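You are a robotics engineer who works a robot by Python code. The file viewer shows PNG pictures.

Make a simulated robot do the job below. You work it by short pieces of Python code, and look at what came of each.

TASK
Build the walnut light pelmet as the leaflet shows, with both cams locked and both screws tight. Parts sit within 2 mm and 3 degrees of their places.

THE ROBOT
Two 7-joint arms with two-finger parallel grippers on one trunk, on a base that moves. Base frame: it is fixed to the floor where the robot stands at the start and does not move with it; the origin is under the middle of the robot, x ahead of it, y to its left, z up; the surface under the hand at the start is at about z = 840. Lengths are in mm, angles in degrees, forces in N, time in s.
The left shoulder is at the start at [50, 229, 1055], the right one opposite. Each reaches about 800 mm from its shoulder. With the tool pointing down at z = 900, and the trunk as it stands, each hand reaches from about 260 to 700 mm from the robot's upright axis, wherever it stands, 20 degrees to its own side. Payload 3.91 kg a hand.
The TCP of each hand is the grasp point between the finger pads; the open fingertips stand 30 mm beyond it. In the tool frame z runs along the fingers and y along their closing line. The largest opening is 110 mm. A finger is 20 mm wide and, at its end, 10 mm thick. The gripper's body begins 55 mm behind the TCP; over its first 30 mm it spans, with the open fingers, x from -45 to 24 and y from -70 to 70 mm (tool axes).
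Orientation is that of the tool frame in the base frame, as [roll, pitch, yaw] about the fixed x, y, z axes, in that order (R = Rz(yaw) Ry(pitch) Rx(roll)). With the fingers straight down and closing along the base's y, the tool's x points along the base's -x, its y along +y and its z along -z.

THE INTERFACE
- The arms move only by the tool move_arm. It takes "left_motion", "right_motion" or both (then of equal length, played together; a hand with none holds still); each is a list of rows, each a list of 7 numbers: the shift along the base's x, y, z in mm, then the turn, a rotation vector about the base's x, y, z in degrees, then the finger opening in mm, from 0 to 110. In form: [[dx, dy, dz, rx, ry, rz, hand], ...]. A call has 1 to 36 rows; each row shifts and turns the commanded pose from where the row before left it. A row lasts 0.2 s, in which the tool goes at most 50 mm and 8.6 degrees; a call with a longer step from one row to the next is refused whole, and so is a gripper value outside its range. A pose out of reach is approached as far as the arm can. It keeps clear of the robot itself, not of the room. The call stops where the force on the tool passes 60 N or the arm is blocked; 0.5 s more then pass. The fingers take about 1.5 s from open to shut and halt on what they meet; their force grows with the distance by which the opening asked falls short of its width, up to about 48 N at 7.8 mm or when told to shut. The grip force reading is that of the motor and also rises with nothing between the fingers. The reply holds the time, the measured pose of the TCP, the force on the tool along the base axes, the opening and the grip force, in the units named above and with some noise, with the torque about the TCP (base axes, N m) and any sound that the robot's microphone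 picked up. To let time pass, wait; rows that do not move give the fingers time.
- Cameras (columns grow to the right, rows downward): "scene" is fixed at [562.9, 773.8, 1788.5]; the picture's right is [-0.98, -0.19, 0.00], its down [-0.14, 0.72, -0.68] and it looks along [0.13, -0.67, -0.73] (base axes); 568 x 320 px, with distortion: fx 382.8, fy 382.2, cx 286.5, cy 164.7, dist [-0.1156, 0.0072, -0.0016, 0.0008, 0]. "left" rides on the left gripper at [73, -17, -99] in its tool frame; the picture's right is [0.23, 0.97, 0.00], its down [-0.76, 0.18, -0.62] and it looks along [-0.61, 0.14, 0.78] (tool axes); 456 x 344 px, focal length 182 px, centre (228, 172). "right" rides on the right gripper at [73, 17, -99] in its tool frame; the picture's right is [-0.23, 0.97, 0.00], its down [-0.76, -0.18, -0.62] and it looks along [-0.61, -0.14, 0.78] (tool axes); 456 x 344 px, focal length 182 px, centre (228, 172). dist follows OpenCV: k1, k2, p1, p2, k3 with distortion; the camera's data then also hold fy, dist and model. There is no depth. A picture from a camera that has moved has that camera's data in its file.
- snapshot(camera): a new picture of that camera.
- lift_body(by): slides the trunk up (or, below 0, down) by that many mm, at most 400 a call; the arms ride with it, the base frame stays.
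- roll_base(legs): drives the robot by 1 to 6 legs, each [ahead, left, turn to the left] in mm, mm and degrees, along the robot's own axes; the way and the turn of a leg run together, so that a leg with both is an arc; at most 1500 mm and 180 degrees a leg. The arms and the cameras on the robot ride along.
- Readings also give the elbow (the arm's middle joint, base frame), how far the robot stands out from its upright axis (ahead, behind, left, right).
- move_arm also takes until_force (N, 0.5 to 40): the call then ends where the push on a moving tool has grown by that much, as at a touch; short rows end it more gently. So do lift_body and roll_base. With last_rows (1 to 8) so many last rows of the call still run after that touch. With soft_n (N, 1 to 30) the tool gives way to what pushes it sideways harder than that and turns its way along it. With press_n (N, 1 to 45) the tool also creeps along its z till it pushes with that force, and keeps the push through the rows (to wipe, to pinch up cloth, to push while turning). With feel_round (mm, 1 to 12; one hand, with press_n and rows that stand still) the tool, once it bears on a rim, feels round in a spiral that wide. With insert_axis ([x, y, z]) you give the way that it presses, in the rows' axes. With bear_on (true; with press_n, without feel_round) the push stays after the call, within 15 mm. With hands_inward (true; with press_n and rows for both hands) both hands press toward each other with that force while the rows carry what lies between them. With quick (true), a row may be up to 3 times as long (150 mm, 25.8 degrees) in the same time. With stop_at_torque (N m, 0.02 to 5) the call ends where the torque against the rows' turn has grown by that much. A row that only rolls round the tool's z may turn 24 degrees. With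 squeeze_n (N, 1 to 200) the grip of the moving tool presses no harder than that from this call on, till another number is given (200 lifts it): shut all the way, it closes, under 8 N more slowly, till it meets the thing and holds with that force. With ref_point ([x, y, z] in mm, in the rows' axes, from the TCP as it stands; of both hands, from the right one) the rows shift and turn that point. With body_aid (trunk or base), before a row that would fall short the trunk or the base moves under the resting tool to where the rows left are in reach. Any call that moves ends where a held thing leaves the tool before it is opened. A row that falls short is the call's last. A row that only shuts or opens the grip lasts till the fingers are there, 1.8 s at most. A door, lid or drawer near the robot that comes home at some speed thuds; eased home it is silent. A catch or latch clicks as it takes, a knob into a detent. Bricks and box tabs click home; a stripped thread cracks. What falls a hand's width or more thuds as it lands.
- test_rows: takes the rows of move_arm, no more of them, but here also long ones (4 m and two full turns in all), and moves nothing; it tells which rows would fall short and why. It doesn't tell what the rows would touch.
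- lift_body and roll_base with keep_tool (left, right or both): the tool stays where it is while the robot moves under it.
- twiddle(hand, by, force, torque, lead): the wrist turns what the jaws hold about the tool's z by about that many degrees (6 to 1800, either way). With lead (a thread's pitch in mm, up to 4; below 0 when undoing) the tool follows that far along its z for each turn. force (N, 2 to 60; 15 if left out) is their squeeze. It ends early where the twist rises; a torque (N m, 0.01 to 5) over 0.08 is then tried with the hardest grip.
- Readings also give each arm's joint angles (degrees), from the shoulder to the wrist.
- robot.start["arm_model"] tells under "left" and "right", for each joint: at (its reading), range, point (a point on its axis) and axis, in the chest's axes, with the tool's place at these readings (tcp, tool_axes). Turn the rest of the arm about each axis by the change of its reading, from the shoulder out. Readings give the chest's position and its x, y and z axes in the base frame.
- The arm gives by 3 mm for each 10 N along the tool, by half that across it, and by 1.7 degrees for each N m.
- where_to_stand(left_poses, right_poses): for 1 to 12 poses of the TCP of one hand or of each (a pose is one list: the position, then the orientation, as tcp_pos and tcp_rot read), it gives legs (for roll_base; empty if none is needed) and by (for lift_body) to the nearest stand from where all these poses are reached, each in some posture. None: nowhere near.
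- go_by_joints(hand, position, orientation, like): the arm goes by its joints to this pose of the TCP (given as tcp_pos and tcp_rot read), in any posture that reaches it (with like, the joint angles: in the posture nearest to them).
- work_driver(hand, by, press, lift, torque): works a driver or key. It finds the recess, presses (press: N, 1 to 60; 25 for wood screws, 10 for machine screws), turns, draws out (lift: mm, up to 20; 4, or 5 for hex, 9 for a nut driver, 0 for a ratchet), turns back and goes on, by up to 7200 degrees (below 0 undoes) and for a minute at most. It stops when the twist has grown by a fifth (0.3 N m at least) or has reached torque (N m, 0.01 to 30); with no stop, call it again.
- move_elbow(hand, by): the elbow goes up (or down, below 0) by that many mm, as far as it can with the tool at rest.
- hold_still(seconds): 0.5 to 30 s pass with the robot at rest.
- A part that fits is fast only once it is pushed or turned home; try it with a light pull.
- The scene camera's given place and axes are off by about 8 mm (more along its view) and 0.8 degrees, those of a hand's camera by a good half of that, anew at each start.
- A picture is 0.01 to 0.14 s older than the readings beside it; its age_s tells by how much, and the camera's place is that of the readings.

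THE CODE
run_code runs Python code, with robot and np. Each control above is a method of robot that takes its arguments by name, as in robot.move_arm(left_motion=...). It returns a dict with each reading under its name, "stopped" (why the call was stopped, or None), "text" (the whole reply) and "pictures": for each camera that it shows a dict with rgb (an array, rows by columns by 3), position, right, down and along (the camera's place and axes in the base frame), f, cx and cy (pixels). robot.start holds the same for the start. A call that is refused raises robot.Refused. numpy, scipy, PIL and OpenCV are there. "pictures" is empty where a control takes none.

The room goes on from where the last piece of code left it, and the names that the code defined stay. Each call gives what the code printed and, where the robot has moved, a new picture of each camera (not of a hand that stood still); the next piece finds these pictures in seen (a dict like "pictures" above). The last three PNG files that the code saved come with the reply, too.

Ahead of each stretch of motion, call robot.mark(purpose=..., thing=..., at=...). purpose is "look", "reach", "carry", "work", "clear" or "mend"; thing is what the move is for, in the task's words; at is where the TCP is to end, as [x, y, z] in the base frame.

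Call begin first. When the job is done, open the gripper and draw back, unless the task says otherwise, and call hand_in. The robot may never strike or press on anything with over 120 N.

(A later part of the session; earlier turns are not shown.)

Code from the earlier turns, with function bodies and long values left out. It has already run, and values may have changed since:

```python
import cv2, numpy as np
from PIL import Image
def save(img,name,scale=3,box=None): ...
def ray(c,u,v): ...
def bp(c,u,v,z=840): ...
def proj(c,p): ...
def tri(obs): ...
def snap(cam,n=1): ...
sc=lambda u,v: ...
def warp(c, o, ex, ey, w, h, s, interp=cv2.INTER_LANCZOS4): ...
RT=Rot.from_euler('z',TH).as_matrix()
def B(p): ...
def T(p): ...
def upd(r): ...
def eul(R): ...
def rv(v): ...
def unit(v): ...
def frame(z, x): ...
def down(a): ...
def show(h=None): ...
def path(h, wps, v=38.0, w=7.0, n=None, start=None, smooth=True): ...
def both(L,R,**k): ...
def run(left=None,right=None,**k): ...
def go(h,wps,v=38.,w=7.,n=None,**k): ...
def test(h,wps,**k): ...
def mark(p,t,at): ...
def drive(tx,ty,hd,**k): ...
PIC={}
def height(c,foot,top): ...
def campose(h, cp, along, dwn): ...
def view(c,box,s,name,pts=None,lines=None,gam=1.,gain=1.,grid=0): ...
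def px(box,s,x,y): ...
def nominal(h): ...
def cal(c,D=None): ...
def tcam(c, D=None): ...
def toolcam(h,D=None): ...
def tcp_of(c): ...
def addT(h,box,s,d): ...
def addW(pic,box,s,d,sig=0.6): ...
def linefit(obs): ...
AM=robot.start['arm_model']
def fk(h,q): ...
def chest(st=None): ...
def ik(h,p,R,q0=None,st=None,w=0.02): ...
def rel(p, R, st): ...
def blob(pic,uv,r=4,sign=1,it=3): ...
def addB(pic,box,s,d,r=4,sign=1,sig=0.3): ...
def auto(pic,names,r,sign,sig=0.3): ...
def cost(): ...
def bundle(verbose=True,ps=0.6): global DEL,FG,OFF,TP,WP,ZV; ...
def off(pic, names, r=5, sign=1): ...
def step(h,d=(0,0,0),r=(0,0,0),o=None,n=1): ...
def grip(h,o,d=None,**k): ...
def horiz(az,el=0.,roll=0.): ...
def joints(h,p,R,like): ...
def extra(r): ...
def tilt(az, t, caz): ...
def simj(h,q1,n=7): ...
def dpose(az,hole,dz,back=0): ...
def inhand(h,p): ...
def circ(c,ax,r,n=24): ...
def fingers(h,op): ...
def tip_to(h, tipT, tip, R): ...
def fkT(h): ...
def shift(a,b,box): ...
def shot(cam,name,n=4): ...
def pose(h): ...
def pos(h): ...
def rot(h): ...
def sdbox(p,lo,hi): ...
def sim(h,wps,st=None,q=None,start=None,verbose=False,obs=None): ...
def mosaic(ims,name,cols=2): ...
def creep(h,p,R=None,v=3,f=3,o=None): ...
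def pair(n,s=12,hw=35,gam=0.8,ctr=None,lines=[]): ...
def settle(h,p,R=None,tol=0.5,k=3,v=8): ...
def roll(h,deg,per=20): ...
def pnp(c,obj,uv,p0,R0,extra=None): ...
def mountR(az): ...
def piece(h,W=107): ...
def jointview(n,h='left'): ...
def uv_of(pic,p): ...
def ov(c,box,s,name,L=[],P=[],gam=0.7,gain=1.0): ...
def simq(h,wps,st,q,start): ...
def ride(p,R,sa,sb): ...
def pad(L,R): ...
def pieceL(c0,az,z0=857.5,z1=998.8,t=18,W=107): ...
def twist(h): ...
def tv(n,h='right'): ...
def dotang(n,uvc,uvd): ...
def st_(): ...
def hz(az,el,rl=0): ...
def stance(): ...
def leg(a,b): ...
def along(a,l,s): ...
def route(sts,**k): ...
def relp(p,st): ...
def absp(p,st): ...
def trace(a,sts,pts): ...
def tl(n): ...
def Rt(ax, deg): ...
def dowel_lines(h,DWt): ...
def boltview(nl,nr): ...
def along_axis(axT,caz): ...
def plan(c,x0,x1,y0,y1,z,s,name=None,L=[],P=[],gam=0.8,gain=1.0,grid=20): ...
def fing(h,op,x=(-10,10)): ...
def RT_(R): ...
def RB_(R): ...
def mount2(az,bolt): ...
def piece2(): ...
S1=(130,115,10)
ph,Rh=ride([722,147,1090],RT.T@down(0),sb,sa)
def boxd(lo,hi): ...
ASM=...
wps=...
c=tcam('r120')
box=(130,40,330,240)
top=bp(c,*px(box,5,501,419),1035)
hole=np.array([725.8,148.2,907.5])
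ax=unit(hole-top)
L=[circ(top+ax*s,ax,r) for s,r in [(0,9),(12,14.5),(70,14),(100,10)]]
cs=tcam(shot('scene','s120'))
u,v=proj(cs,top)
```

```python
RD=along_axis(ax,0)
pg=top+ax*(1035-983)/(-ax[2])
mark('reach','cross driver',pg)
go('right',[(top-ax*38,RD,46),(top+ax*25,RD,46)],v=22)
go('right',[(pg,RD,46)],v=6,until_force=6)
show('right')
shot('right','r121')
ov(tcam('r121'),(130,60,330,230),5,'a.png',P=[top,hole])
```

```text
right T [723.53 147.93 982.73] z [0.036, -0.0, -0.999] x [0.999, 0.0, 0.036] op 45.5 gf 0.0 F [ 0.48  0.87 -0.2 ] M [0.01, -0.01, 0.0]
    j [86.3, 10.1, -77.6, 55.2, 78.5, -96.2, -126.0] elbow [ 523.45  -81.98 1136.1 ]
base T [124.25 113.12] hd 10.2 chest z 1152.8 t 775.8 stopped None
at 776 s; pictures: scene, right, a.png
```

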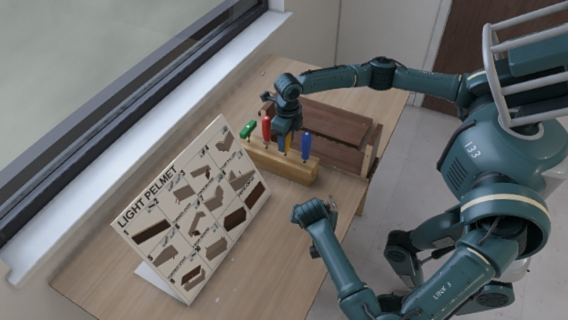

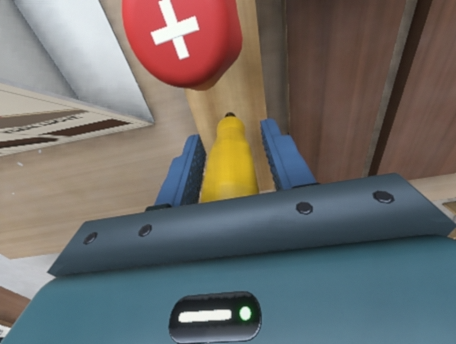

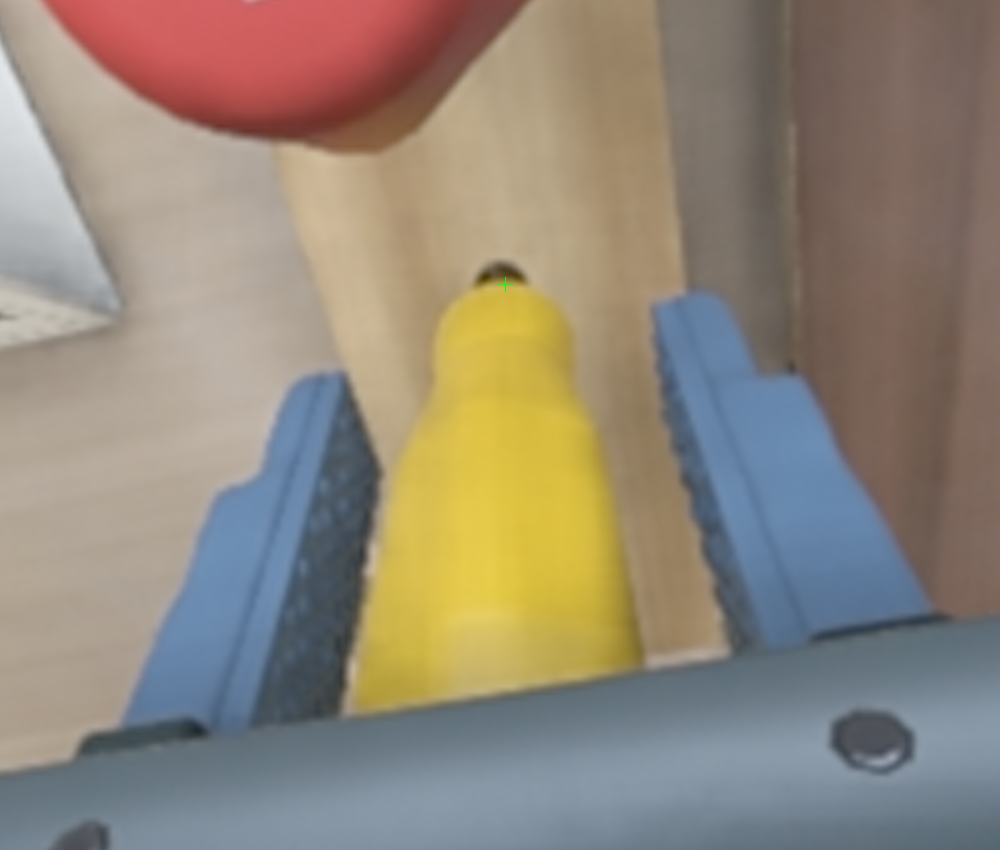

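```python
grip('right',0,squeeze_n=200)
show('right')
p=T(pos('right'))
mark('carry','cross driver',(316,4.5,881.3))
go('right',[(p-ax*84,None,0)],v=20)
show('right')
shot('right','r122'); shot('scene','s122')
t=tv('r122')
ov(t,(200,70,260,150),11,'a.png',L=[[[0,0,60],[0,0,137]]],P=[[0,0,137]])
cs=tcam('s122'); p=T(pos('right')); z=T(rot('right')[:,2])
u,v=proj(cs,p+z*100); ov(cs,(int(u)-30,int(v)-30,int(u)+30,int(v)+30),14,'b.png',P=[p+z*137])
C2=(-80,110,-20)
```

```text
right T [723.48 147.91 982.63] z [0.036, -0.0, -0.999] x [0.999, 0.0, 0.036] op 26.6 gf 47.5 F [0.84 0.35 0.3 ] M [0.04, 0.0, -0.02]
    j [86.3, 10.1, -77.6, 55.2, 78.5, -96.2, -126.0] elbow [ 523.45  -81.98 1136.1 ]
base T [124.25 113.12] hd 10.2 chest z 1152.8 t 776.6 stopped None
right T [ 719.37  148.25 1067.85] z [0.038, -0.001, -0.999] x [0.999, -0.0, 0.038] op 26.6 gf 48.2 F [-0.51 -0.04 -0.9 ] M [0.04, 0.01, 0.0]
    j [93.8, 8.5, -74.5, 52.5, 81.4, -103.7, -126.7] elbow [ 523.41  -73.66 1182.2 ]
base T [124.25 113.12] hd 10.2 chest z 1155.9 t 778.2 stopped None
at 778 s; pictures: scene, right, a.png, b.png
```

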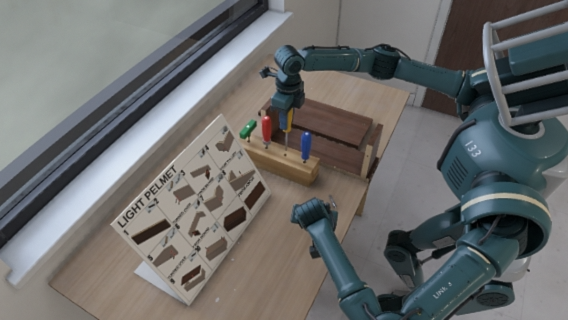

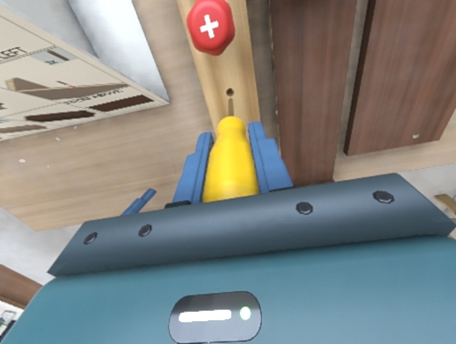

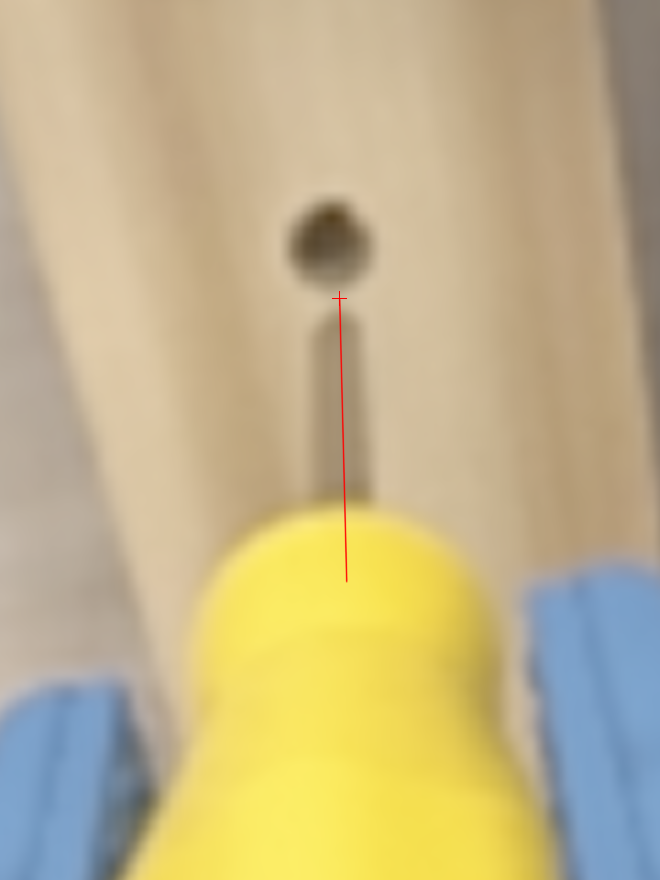

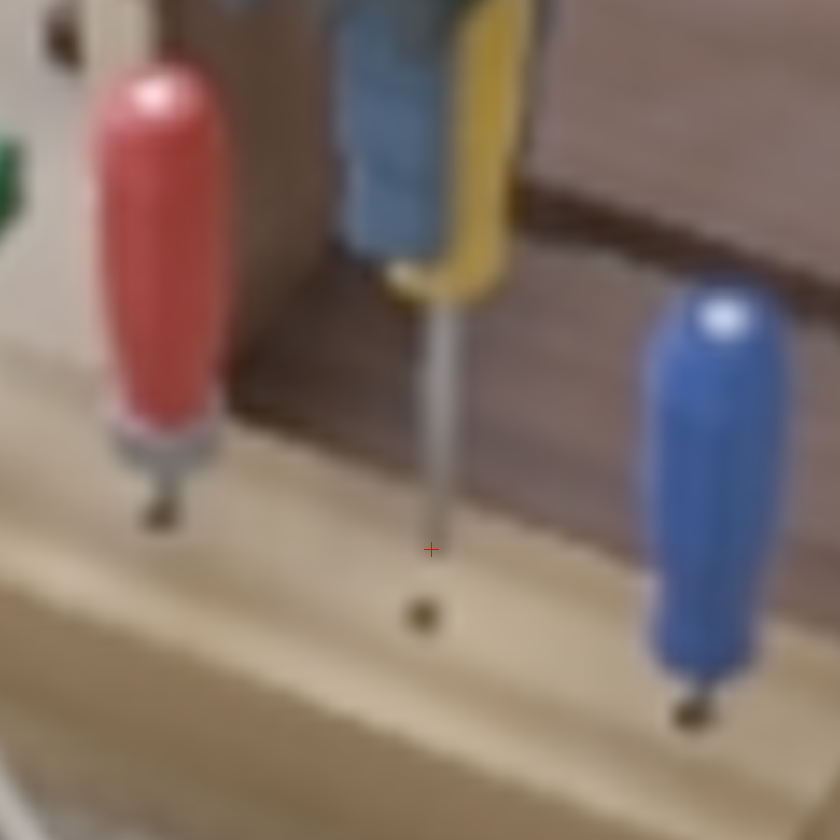

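```python
s0=stance(); p1=np.array([660,20,1068.])
trace(s0,[C2],[relp(p1,s0),relp(T(pos('left')),s0)])
p1=np.array([650,-60,1068.])
trace(s0,[C2],[relp(p1,s0),relp(T(pos('left')),s0)])
sa=list(s0)+[1156]; sb=list(C2)+[1156]
q=sim('right',[((715,70,1068),None,0),(p1,down(0),0)],obs=ASM)
pr,Rr=ride(p1,RT.T@down(0),sa,sb); print(pr)
q2=sim('right',[((300,-190,1000),horiz(-15,50),0),((290,-40,900),horiz(-3,10),0),((300,4.5,881.3),horiz(0),0)],st=sb,q=q,start=(B(pr),RT@Rr,0),verbose=True,obs=ASM)
```

```text
[ 74. 102.   3.] [[593.0, -60.0], [508.0, 273.0]]
[22. 98. -5.] [[515.0, -131.0], [476.0, 211.0]]
[-29. 101. -12.] [[429.0, -192.0], [435.0, 153.0]]
[-80. 110. -20.] [[336.0, -240.0], [387.0, 101.0]]
[ 74. 102.   3.] [[572.0, -138.0], [508.0, 273.0]]
[22. 98. -5.] [[485.0, -206.0], [476.0, 211.0]]
[-29. 101. -12.] [[389.0, -262.0], [435.0, 153.0]]
[-80. 110. -20.] [[287.0, -304.0], [387.0, 101.0]]
right end q [  88.41   48.07  -69.12   92.74   89.86 -109.73 -125.34] el [ 470.3  -278.97 1156.9 ] err 0 near: {}
[ 287.31 -304.09 1068.  ]
0 [ 289.88 -281.05 1054.27] [  86.14   49.81  -69.05  102.3    84.75 -103.18 -122.28] 0.0 [  13.2  -406.8  1148.71]
1 [ 292.44 -258.01 1040.54] [  83.83   50.85  -69.67  110.9    77.93  -97.24 -118.93] 0.0 [   7.62 -408.84 1140.3 ]
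2 [ 295.   -234.97 1026.8 ] [  81.36   51.14  -71.09  118.47   69.18  -92.18 -115.18] 0.0 [   5.48 -409.05 1130.97]
3 [ 297.56 -211.93 1013.07] [  78.62   50.56  -73.42  124.88   58.34  -88.32 -111.13] 0.0 [   7.04 -407.22 1119.8 ]
4 [ 299.9  -188.51  999.  ] [  75.4    49.08  -76.72  129.93   45.35  -85.83 -107.01] 0.0 [  12.   -402.92 1105.56]
5 [ 297.83 -157.49  978.33] [  70.18   46.37  -81.31  134.15   28.66  -84.48 -100.98] 0.0 [  19.3  -394.1  1081.44]
6 [ 295.77 -126.48  957.66] [ 64.61  42.54 -87.16 135.51  10.32 -84.28 -96.23] 0.0 [  27.77 -380.32 1053.16]
7 [293.7  -95.47 936.98] [ 59.25  38.07 -93.6  133.79  -8.06 -84.18 -92.41] 0.0 [  35.1  -362.29 1023.86]
8 [291.63 -64.46 916.31] [ 54.6   33.21 -99.81 129.18 -25.08 -83.86 -88.59] 0.0 [  41.31 -341.    996.72]
9 [291.74 -32.24 896.74] [  50.95   27.68 -105.    121.9   -39.62  -83.59  -84.14] 0.0 [  49.11 -315.71  973.37]
10 [300.    4.5 881.3] [  48.49   20.72 -108.4   111.89  -50.88  -83.23  -78.7 ] 0.0 [  62.08 -283.21  954.65]
right end q [  48.49   20.72 -108.4   111.89  -50.88  -83.23  -78.7 ] el [  62.08 -283.21  954.65] err 0 near: {}
at 778 s; pictures: none, as the robot has not moved
```

```python
go('right',[((716,95,1068),None,0),((700,55,1068),down(0),0)],v=30)
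route([C2])
show()
wr=[((318,-125,990),horiz(-12,50),0),((292,-30,900),horiz(-3,10),0),((300,4.5,881.3),horiz(0),0)]
wl=[((400,95,1030),None,60),((440,60,1062),down(85),44),((482.3,30,1050),down(90),36)]
q2=sim('right',wr,obs=ASM)
ql=sim('left',wl+[((482.3,30,965),down(90),36)],obs=ASM,verbose=True)
```

```text
left T [390.65 102.04 928.93] z [-0.141, -0.509, -0.849] x [0.228, 0.818, -0.528] op 80.1 gf 0.2 F [-0.07 -0.12 -0.6 ] M [0.0, 0.03, -0.01]
    j [66.7, 55.3, -72.9, 108.7, -84.1, 66.0, 141.8] elbow [ 303.66  478.67 1085.4 ]
right T [ 390.31 -228.94 1067.61] z [0.0, 0.002, -1.0] x [0.866, -0.5, -0.001] op 26.6 gf 47.8 F [0.1  0.03 0.3 ] M [0.03, 0.02, -0.01]
    j [94.2, 26.7, -77.4, 71.4, 89.1, -104.9, -125.0] elbow [ 121.53 -333.29 1178.5 ]
base T [-78.77 111.16] hd -19.8 chest z 1154.9 t 781.8 stopped None
right end q [  58.01   17.26 -118.45  112.45  -44.84  -90.97  -72.06] el [ 100.91 -276.83  987.23] err 0 near: {}
0 [394.39  99.22 969.42] [ 71.28  54.02 -70.75 107.5  -80.72  70.8  143.28] 0.0 [ 304.94  471.21 1097.77]
1 [ 398.14   96.4  1009.91] [ 75.72  52.96 -68.74 106.52 -77.61  75.26 145.15] 0.0 [ 311.36  465.13 1112.19]
2 [ 404.9    90.71 1033.92] [ 80.61  49.65 -69.2  104.02 -78.07  80.72 149.22] 0.0 [ 322.37  448.36 1126.81]
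3 [ 414.63   82.2  1041.7 ] [ 85.44  44.26 -72.1  100.05 -81.17  87.14 154.42] 0.0 [ 335.63  420.83 1142.3 ]
4 [ 424.35   73.69 1049.48] [ 89.69  38.58 -75.1   95.1  -83.49  93.38 158.24] 0.0 [ 345.56  391.2  1158.64]
5 [ 434.08   65.18 1057.26] [ 93.35  32.65 -78.17  89.17 -85.34  99.33 160.8 ] 0.0 [ 351.75  359.82 1174.85]
6 [ 452.67   51.02 1058.41] [ 95.17  26.7  -80.65  80.62 -87.27 102.24 160.89] 0.0 [ 354.59  327.85 1183.84]
7 [ 482.3    30.   1046.52] [ 94.62  21.01 -82.03  69.23 -89.34 100.51 158.39] 0.0 [ 355.06  296.86 1181.53]
8 [ 482.3    30.   1005.76] [ 90.88  21.84 -83.59  70.95 -91.43  96.63 158.88] 0.0 [ 356.27  300.88 1161.62]
9 [482.3  30.  965. ] [ 87.2   22.16 -85.22  71.52 -93.64  92.7  158.97] 0.0 [ 356.13  302.66 1142.13]
left end q [ 87.2   22.16 -85.22  71.52 -93.64  92.7  158.97] el [ 356.13  302.66 1142.13] err 0 near: {'wrist-pieceR': (31, 9), 'hand-pieceR': (21, 9)}
at 782 s; pictures: scene, right, left
```

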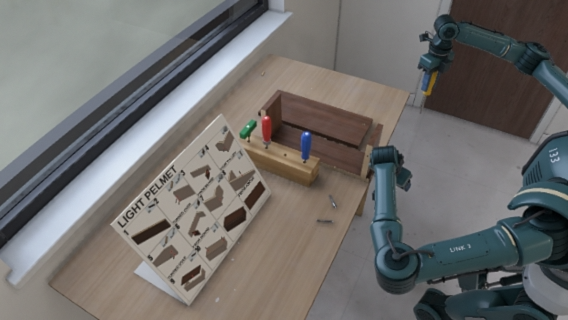

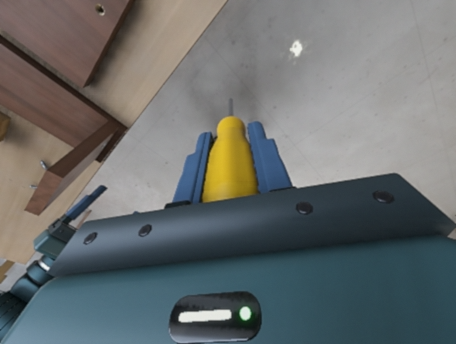

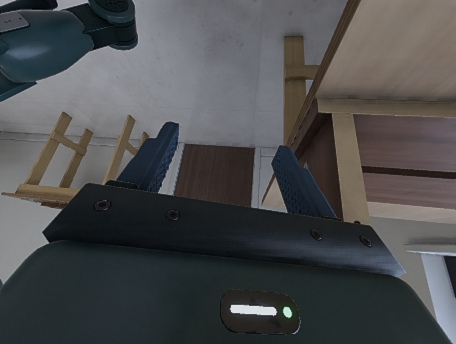

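```python
print(AM['left']['range'])
wl=[((398,97,1030),None,60),((436,58,1058),down(83),44),((482.3,14,1046),down(90),36)]
mark('reach','right end piece',(482.3,14,965))
L,Rr=path('left',wl),path('right',wr)
n=max(len(L),len(Rr)); L,Rr=path('left',wl,n=n),path('right',wr,n=n)
run(left=L,right=Rr)
show()
shot('left','l123'); shot('right','r123')
def rect(x0,x1,y0,y1,z): return [[x0,y0,z],[x1,y0,z],[x1,y1,z],[x0,y1,z],[x0,y0,z]]
ov(tcam('l123'),(130,20,330,220),5,'a.png',L=[rect(473.3,491.3,-28.5,77.5,998.8),[[482.3,14,1016],[482.3,14,940]]])
ov(tcam('r123'),(200,60,260,130),12,'b.png',L=[circ([473.3,4.5,881.3],[1,0,0],7.5)])
```

```text
[[-66.0, 170.0], [-23.0, 147.0], [-147.0, 147.0], [2.0, 144.0], [-164.0, 164.0], [-115.0, 115.0], [-172.0, 172.0]]
left T [ 481.47   16.52 1045.55] z [0.003, 0.002, -1.0] x [-0.001, 1.0, 0.002] op 36.3 gf 0.1 F [ 0.03 -0.1   0.7 ] M [-0.03, -0.01, -0.05]
    j [94.1, 19.0, -81.0, 68.2, -90.4, 101.0, 159.5] elbow [ 358.43  284.23 1178.1 ]
right T [302.56   6.79 879.04] z [1.0, 0.004, -0.003] x [0.003, -0.003, 1.0] op 26.6 gf 47.3 F [ 0.37  0.52 -0.7 ] M [-0.02, 0.02, -0.02]
    j [58.8, 16.6, -119.5, 112.4, -44.1, -91.4, -71.2] elbow [ 106.07 -272.59  990.  ]
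base T [-79.21 111.24] hd -19.8 chest z 1154.9 t 786.2 stopped None
at 786 s; pictures: scene, right, left, a.png, b.png
```

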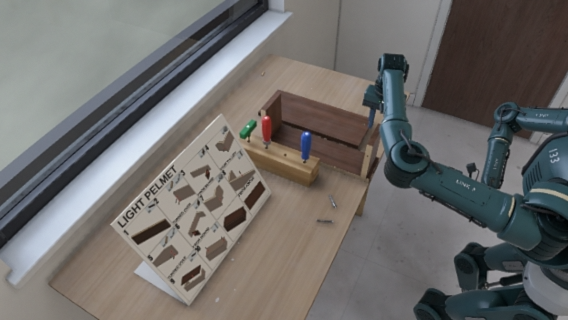

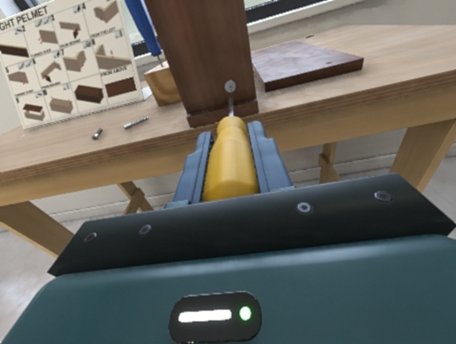

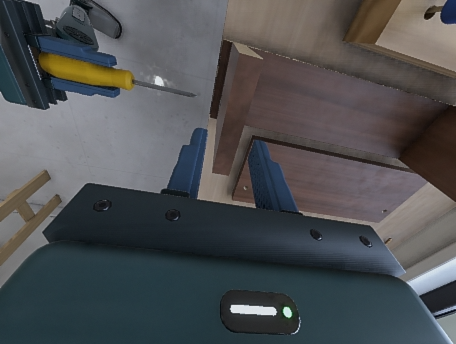

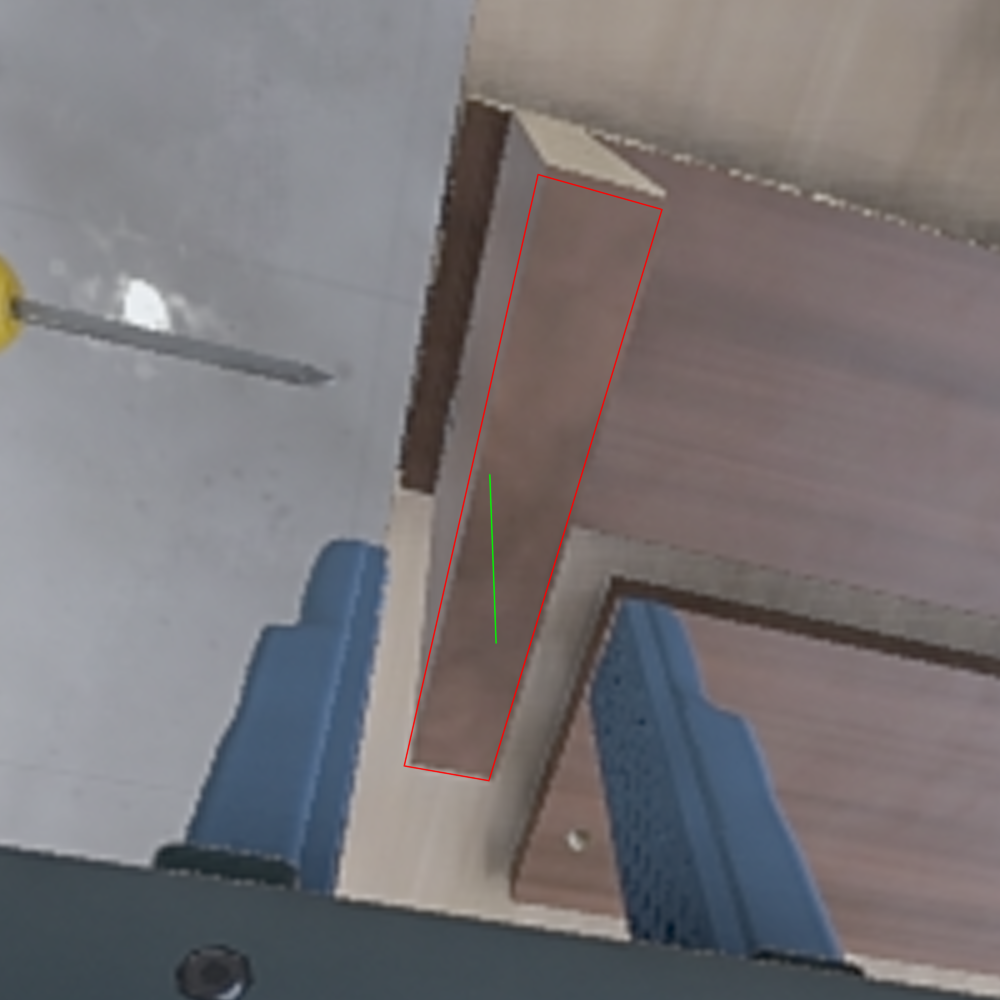

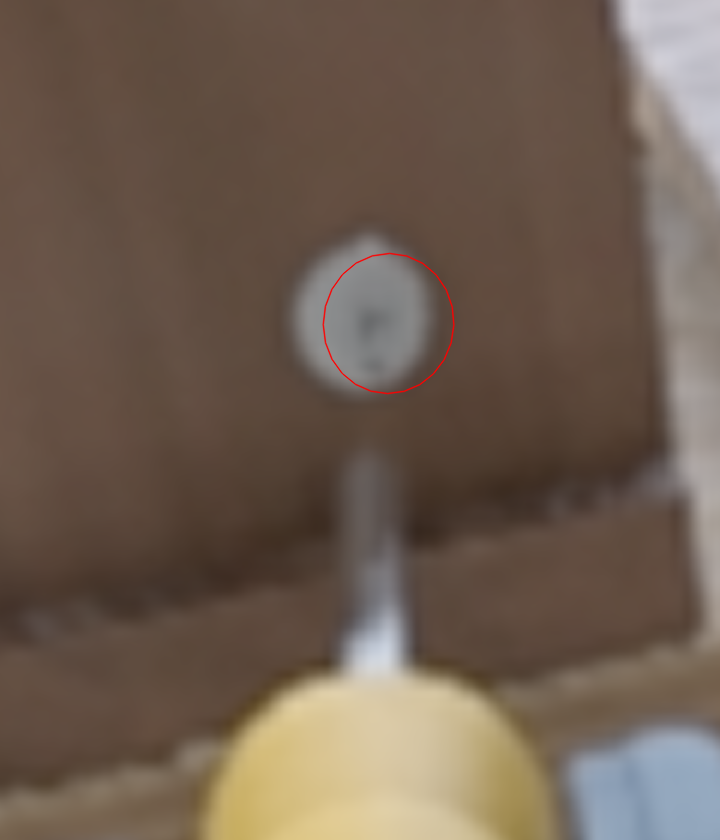

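```python
go('left',[((482.6,14,966),down(90),34)],v=20,until_force=8)
show('left')
grip('left',0,squeeze_n=200)
show('left')
mark('work','right end piece',(482.6,14,965))
run(left=[[0,0,0,0,0,0,0]]*10,press_n=38,bear_on=True)
show()
shot('right','r124'); shot('left','l124')
t=tv('r124'); box=(210,70,250,120)
ov(t,box,18,'a.png',L=[[[0,0,100],[0,0,137]]],P=[[0,0,137]])
```

```text
left T [482.83  12.6  965.68] z [-0.003, -0.0, -1.0] x [-0.001, 1.0, -0.0] op 34.1 gf 0.0 F [-0.41 -0.02 -0.1 ] M [-0.03, 0.0, 0.01]
    j [86.7, 19.4, -84.1, 69.1, -94.4, 93.5, 159.5] elbow [ 356.92  285.14 1138.4 ]
base T [-79.21 111.24] hd -19.8 chest z 1155.0 t 789.9 stopped None
left T [483.09  12.51 965.16] z [-0.001, -0.001, -1.0] x [-0.003, 1.0, -0.001] op 17.6 gf 48.2 F [ 2.06 -0.65  0.5 ] M [0.02, -0.08, 0.02]
    j [86.7, 19.4, -84.1, 69.2, -94.6, 93.4, 159.6] elbow [ 356.92  285.14 1138.4 ]
base T [-79.11 111.27] hd -19.8 chest z 1155.0 t 790.7 stopped None
left T [483.62  12.91 965.23] z [0.004, 0.002, -1.0] x [-0.005, 1.0, 0.002] op 17.6 gf 48.1 F [ 3.24  2.09 37.4 ] M [0.47, 0.25, 0.04]
    j [86.5, 19.1, -84.1, 68.5, -94.9, 93.3, 159.4] elbow [ 361.52  285.44 1137.8 ]
right T [299.7    6.24 879.93] z [1.0, 0.003, -0.001] x [0.001, -0.002, 1.0] op 26.6 gf 47.8 F [ 0.24 -0.45 -1.  ] M [0.02, 0.02, -0.02]
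    j [58.7, 16.6, -119.6, 112.4, -44.2, -91.5, -71.2] elbow [ 106.07 -272.59  990.  ]
base T [-79.21 111.24] hd -19.8 chest z 1154.1 t 792.9 stopped None
at 793 s; pictures: scene, right, left, a.png
```

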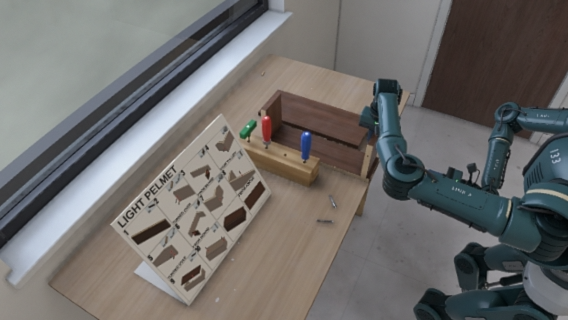

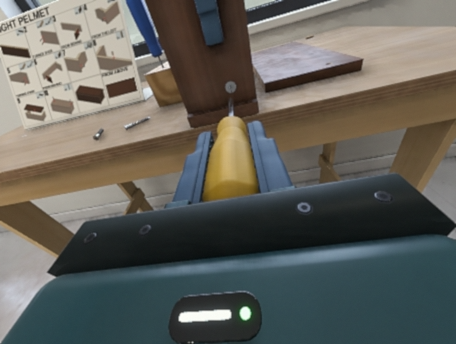

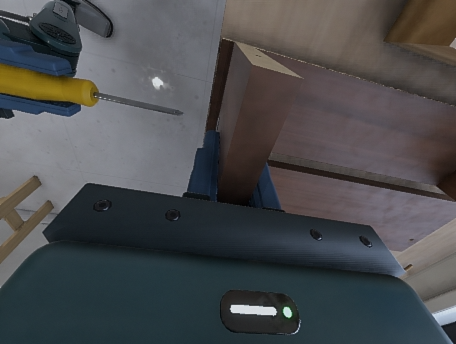

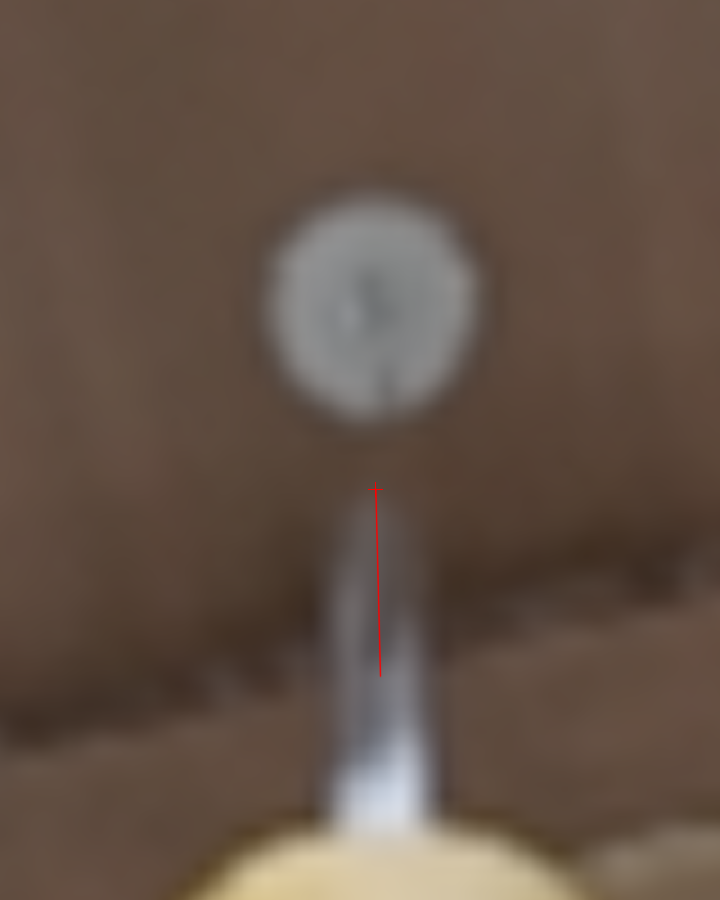

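```python
def onz(t,u,v,z):
    o,d=ray(t,u,v); return o+d*(z-o[2])/d[2]
pc=onz(t,*px(box,18,372,308),174.3); print('cam in tool',pc)
P4=PIC['r124']; print(P4['tcp'],P4['tcp']+P4['R']@pc)
cl=tcam('l124'); tipg=P4['tcp']+P4['R']@np.array([0,0,137.])
ov(cl,(150,85,250,140),10,'a.png',P=[tipg,P4['tcp']+P4['R']@pc],L=[[P4['tcp']+P4['R']@np.array([0,0,100.]),tipg]])
```

```text
cam in tool [  2.43   0.56 174.3 ]
[299.7    6.24 879.93] [474.     6.22 882.21]
at 793 s; pictures: a.png
```

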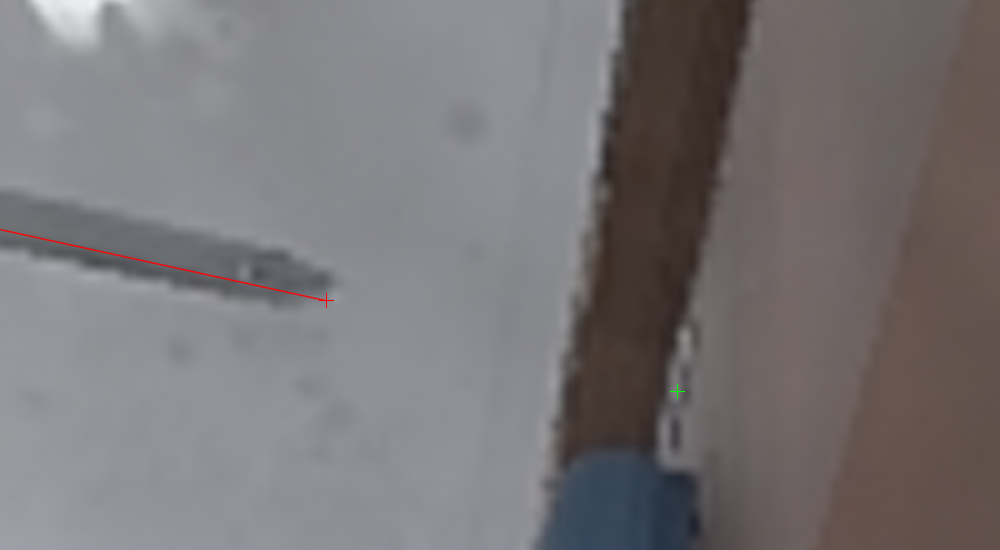

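```python
mark('work','cam 2',(330,6.2,882.2))
p=T(pos('right')); R=RT.T@rot('right')
go('right',[(p+R@np.array([2.4,0.5,30.]),None,0)],v=9)
show('right')
shot('right','r125'); shot('left','l125')
t=tv('r125'); box=(210,70,250,120)
ov(t,box,18,'a.png',L=[[[0,0,100],[0,0,138]],circ([0,0,144.3],[0,0,1],7.5)])
ov(tcam('l125'),(170,90,250,140),12,'b.png')
```

```text
right T [330.73   4.7  882.84] z [1.0, 0.001, 0.003] x [-0.003, -0.001, 1.0] op 26.6 gf 48.0 F [ 0.48  0.14 -0.7 ] M [-0.01, 0.01, 0.0]
    j [60.8, 15.5, -117.7, 108.2, -41.4, -87.5, -69.5] elbow [ 115.89 -273.05  998.2 ]
base T [-79.21 111.24] hd -19.8 chest z 1155.3 t 794.8 stopped None
at 795 s; pictures: scene, right, a.png, b.png
```

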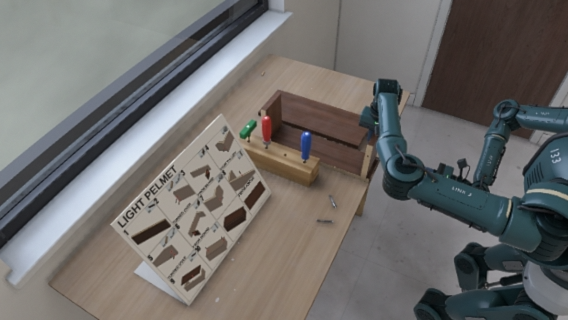

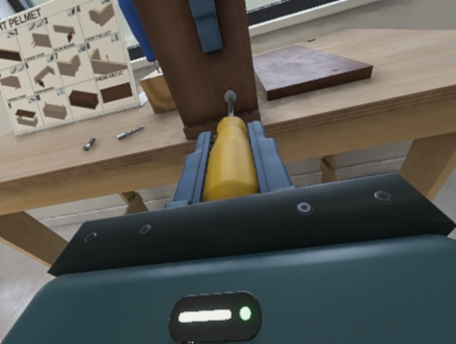

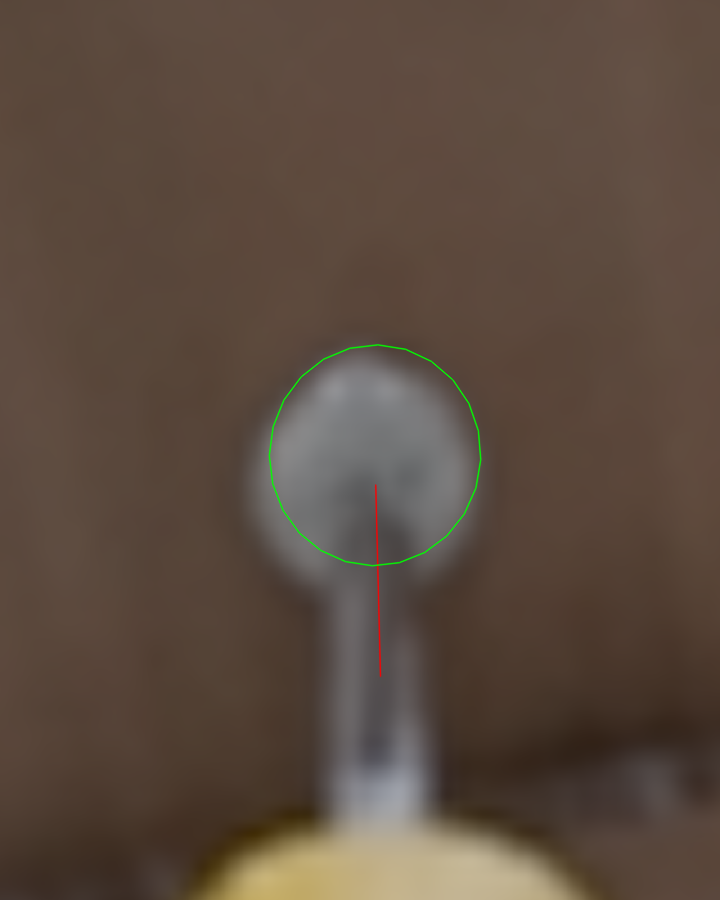

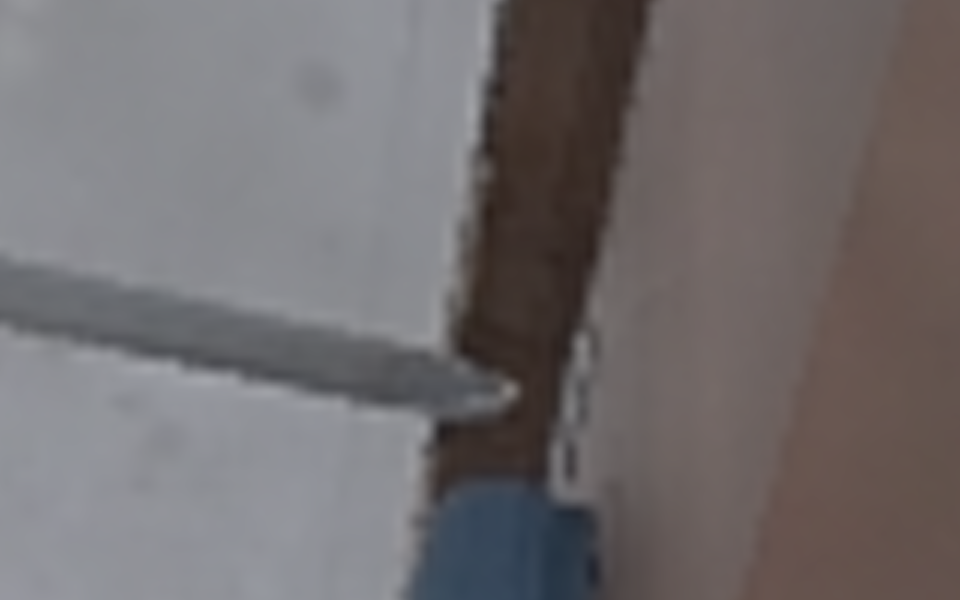

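```python
r=upd(robot.work_driver(hand='right',by=220,press=18,lift=4,torque=0.7)); extra(r)
show()
shot('right','r126'); shot('left','l126')
t=tv('r126'); box=(200,65,260,125)
ov(t,box,14,'a.png')
ov(tcam('l126'),(170,90,250,140),12,'b.png')
```

```text
>> turned: 114.0
  >> stopped: the bit climbs out: the screw is home, or wants a harder push
left T [487.86  11.8  964.73] z [0.004, -0.003, -1.0] x [-0.012, 1.0, -0.003] op 17.6 gf 47.9 F [14.23  1.56 37.5 ] M [0.25, 0.42, 0.1]
    j [86.4, 19.0, -84.0, 67.6, -95.0, 92.9, 159.0] elbow [ 359.22  284.04 1140.7 ]
right T [340.86   5.56 881.66] z [1.0, -0.008, -0.003] x [-0.009, -0.96, -0.279] op 26.6 gf 47.9 F [-2.39 -0.39 -0.3 ] M [0.01, -0.05, -0.04]
    j [29.9, 20.1, -83.4, 106.4, -57.7, -63.1, 16.1] elbow [   5.3  -254.34  897.5 ]
base T [-78.89 111.23] hd -19.8 chest z 1154.9 t 840.5 stopped the bit climbs out: the screw is home, or wants a harder push
at 841 s; pictures: scene, right, left, a.png, b.png
```

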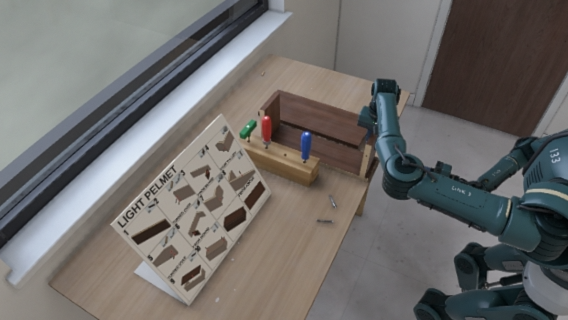

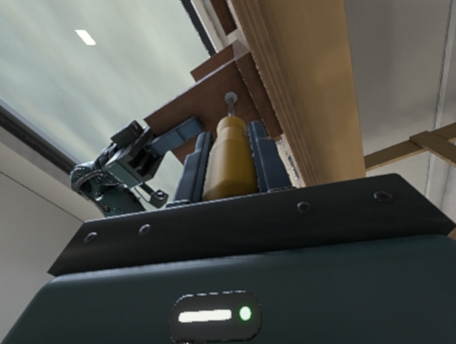

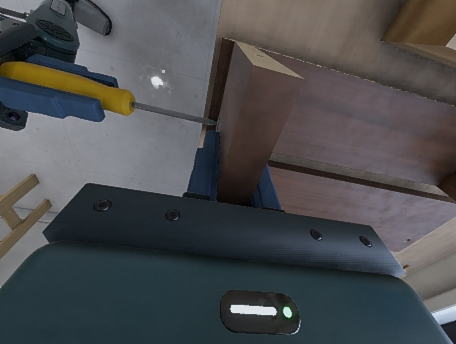

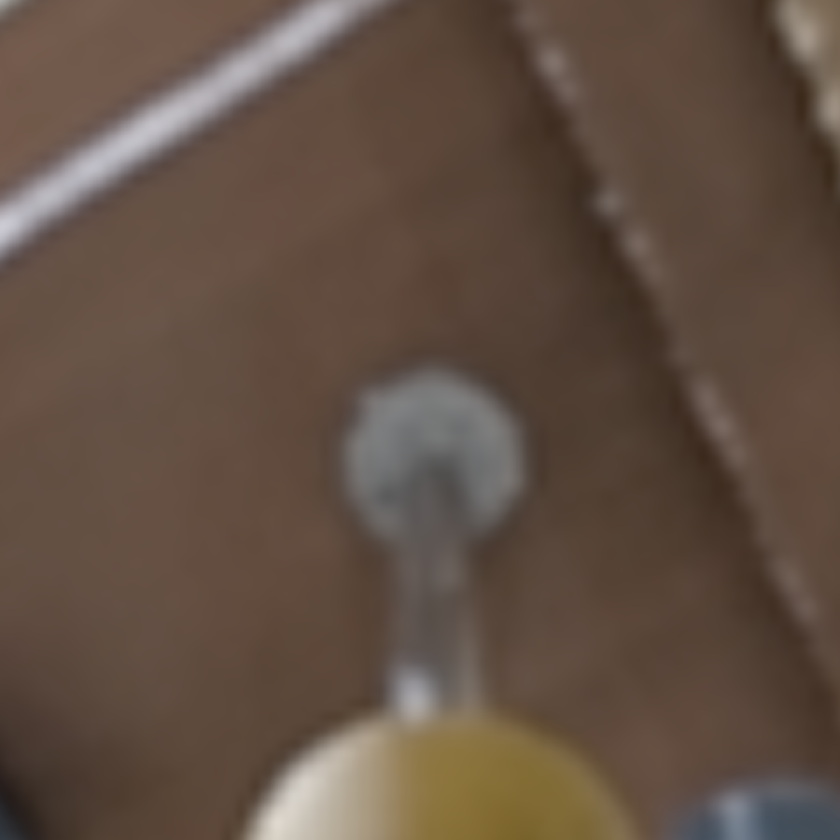

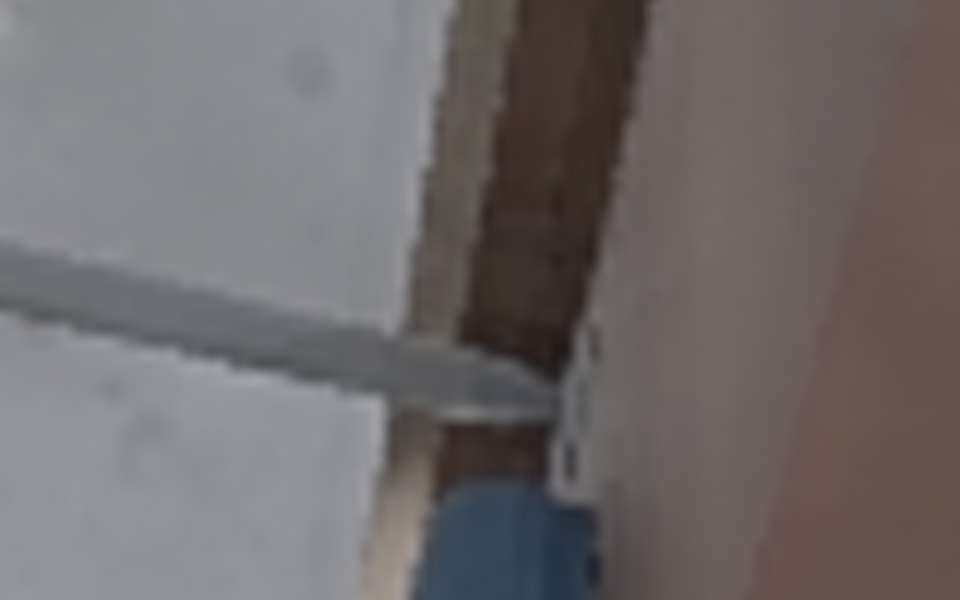

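```python
def wall(c,p0,eu,ev,su,sv,s,name,gam=0.7,gain=1.0,P=[]):
    # picture of the plane through p0; eu = picture right, ev = picture up
    us=np.arange(-su,su,1/s); vs=np.arange(sv,-sv,-1/s); V,U=np.meshgrid(vs,us,indexing='ij')
    Pw=np.array(p0,float)+U[...,None]*np.array(eu,float)+V[...,None]*np.array(ev,float)-np.array(c['position'])
    dz=Pw@np.array(c['along']); X=c['cx']+c['f']*(Pw@np.array(c['right']))/dz; Y=c['cy']+c['f']*(Pw@np.array(c['down']))/dz
    o=cv2.remap(np.asarray(c['rgb']).astype(np.float32),X.astype(np.float32),Y.astype(np.float32),cv2.INTER_CUBIC)
    o=np.ascontiguousarray((np.clip(o*gain/255,0,1)**gam*255).astype(np.uint8))
    if name: Image.fromarray(o).save(name)
    return o
shot('right','r127',n=12)
a=wall(tcam('r127'),[478.5,5,881.5],[0,-1,0],[0,0,1],14,14,18,None,gam=1.3,gain=1.9)
b=wall(tcam('r124'),[474,6.2,882.2],[0,-1,0],[0,0,1],14,14,18,None,gam=1.3,gain=1.7)
Image.fromarray(np.hstack([b,a])).save('a.png')
```

```text
at 841 s; pictures: a.png
```

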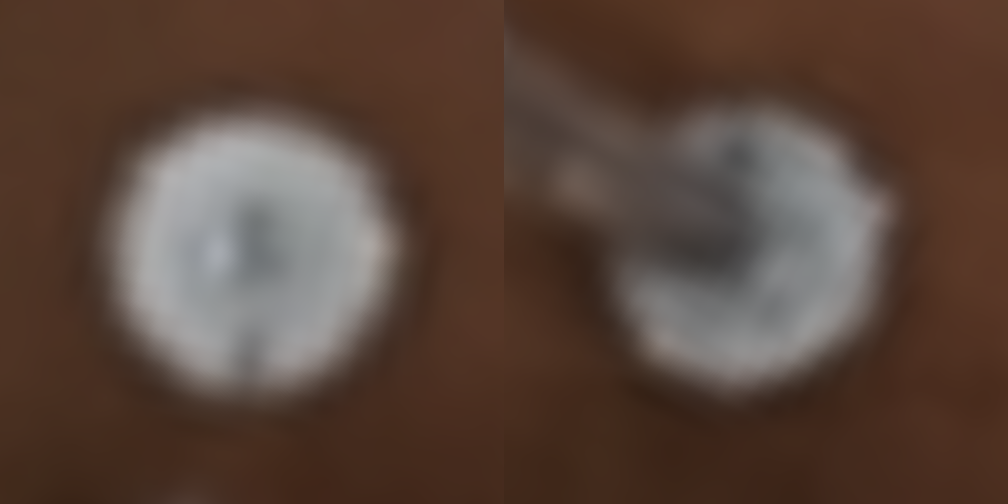

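```python
mark('clear','cam 2',(312,5.5,882))
p=T(pos('right'))
go('right',[(p+np.array([-8,0,0]),None,0),((318,5.5,882),hz(0,0,40),0)],v=10,w=14)
show()
shot('right','r128',n=12)
a=wall(tcam('r128'),[478.5,5,881.5],[0,-1,0],[0,0,1],14,14,18,None,gam=1.3,gain=1.7)
Image.fromarray(np.hstack([b,a])).save('a.png')
```

```text
Traceback (most recent call last):
  File "code220", line 3, in <module>
    go('right',[(p+np.array([-8,0,0]),None,0),((318,5.5,882),hz(0,0,40),0)],v=10,w=14)
    ~~^^^^^^^^^^^^^^^^^^^^^^^^^^^^^^^^^^^^^^^^^^^^^^^^^^^^^^^^^^^^^^^^^^^^^^^^^^^^^^^^
  File "code6", line 68, in go
    def go(h,wps,v=38.,w=7.,n=None,**k): return run(**{h:path(h,wps,v,w,n)},**k)
                                                ~~~^^^^^^^^^^^^^^^^^^^^^^^^^^^^^
  File "code6", line 58, in run
    r=upd(robot.move_arm(**a,**k))
          ~~~~~~~~~~~~~~^^^^^^^^^
Refused: row 3 steps farther than a row can; nothing moved
at 841 s; pictures: scene
```

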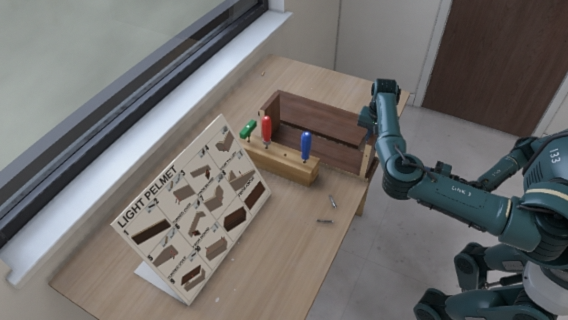

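```python
go('right',[(p+np.array([-8,0,0]),None,0),((318,5.5,882),hz(0,0,40),0)],v=10,w=7.5)
show()
shot('right','r128',n=12)
a=wall(tcam('r128'),[478.5,5,881.5],[0,-1,0],[0,0,1],14,14,18,None,gam=1.3,gain=1.7)
Image.fromarray(np.hstack([b,a])).save('a.png')
```

```text
left T [487.77  11.77 964.67] z [0.004, -0.003, -1.0] x [-0.01, 1.0, -0.003] op 17.6 gf 48.4 F [13.94  0.43 38.1 ] M [0.32, 0.45, 0.08]
    j [86.4, 19.0, -84.0, 67.7, -95.0, 93.0, 159.0] elbow [ 358.    282.85 1136.3 ]
right T [318.26   5.23 881.02] z [1.0, -0.004, -0.003] x [-0.0, -0.646, 0.763] op 26.6 gf 48.8 F [ 1.14  0.75 -1.4 ] M [-0.0, 0.01, 0.0]
    j [40.2, 22.0, -97.4, 110.0, -54.0, -74.4, -43.7] elbow [  36.87 -277.51  926.4 ]
base T [-79.11 111.27] hd -19.8 chest z 1154.4 t 844.0 stopped None
at 844 s; pictures: scene, right, a.png
```

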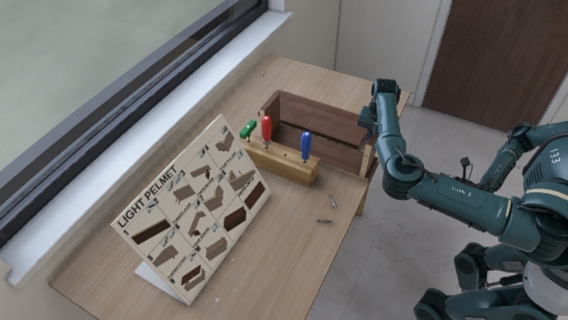

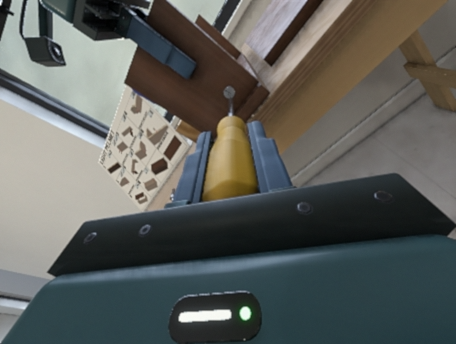

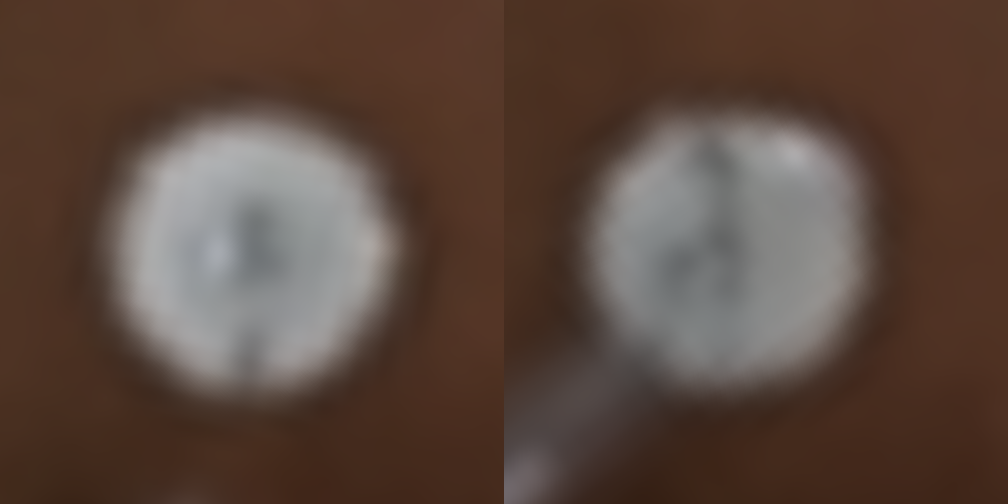

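```python
for k,c in PIC.items():
    if c.get('cam')=='right' and 'R' in c and abs(c['R'][2,2])<0.2 and c['tcp'][0]<380:
        print(k,np.round(c['tcp'],1),np.round(c['R'][:,2],3),np.round(c['R'][:,0],2))
```

```text
R52 [318.1  53.4 885.8] [ 1.   -0.05 -0.  ] [ 0. -0.  1.]
R53 [316.8  53.9 885.8] [ 1.   -0.05  0.  ] [-0.  0.  1.]
R54 [331.4  51.7 882.2] [ 1.   -0.05  0.  ] [-0. -0.  1.]
R55 [344.3  52.7 882.7] [ 1.   -0.05 -0.  ] [ 0.02  0.42 -0.91]
R56 [344.1  53.1 883.4] [ 1.   -0.05 -0.01] [ 0.03  0.75 -0.66]
R57 [337.2  53.3 883.7] [ 1.   -0.05 -0.01] [ 0.04  0.75 -0.66]
R58 [345.1  51.2 884.5] [ 1.   -0.04 -0.01] [-0.03 -0.78  0.63]
R59 [350.4  52.6 883.9] [ 1.   -0.04 -0.01] [-0.02 -0.29 -0.96]
R60 [352.8  53.6 883.4] [ 1.   -0.05 -0.01] [-0.02 -0.23 -0.97]
R61 [353.2  53.2 883. ] [ 1.   -0.04 -0.01] [-0.01  0.03 -1.  ]
R62 [317.7  52.3 885.3] [ 1.   -0.04 -0.01] [-0.01 -0.07 -1.  ]
r123 [302.6   6.8 879. ] [ 1.  0. -0.] [ 0. -0.  1.]
r124 [299.7   6.2 879.9] [ 1.  0. -0.] [ 0. -0.  1.]
r125 [330.7   4.7 882.8] [1. 0. 0.] [-0. -0.  1.]
r126 [340.9   5.6 881.7] [ 1.   -0.01 -0.  ] [-0.01 -0.96 -0.28]
r127 [340.9   5.6 881.7] [ 1.   -0.01 -0.  ] [-0.01 -0.96 -0.28]
r128 [318.3   5.2 881. ] [ 1. -0. -0.] [-0.   -0.65  0.76]
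at 844 s; pictures: none, as the robot has not moved
```

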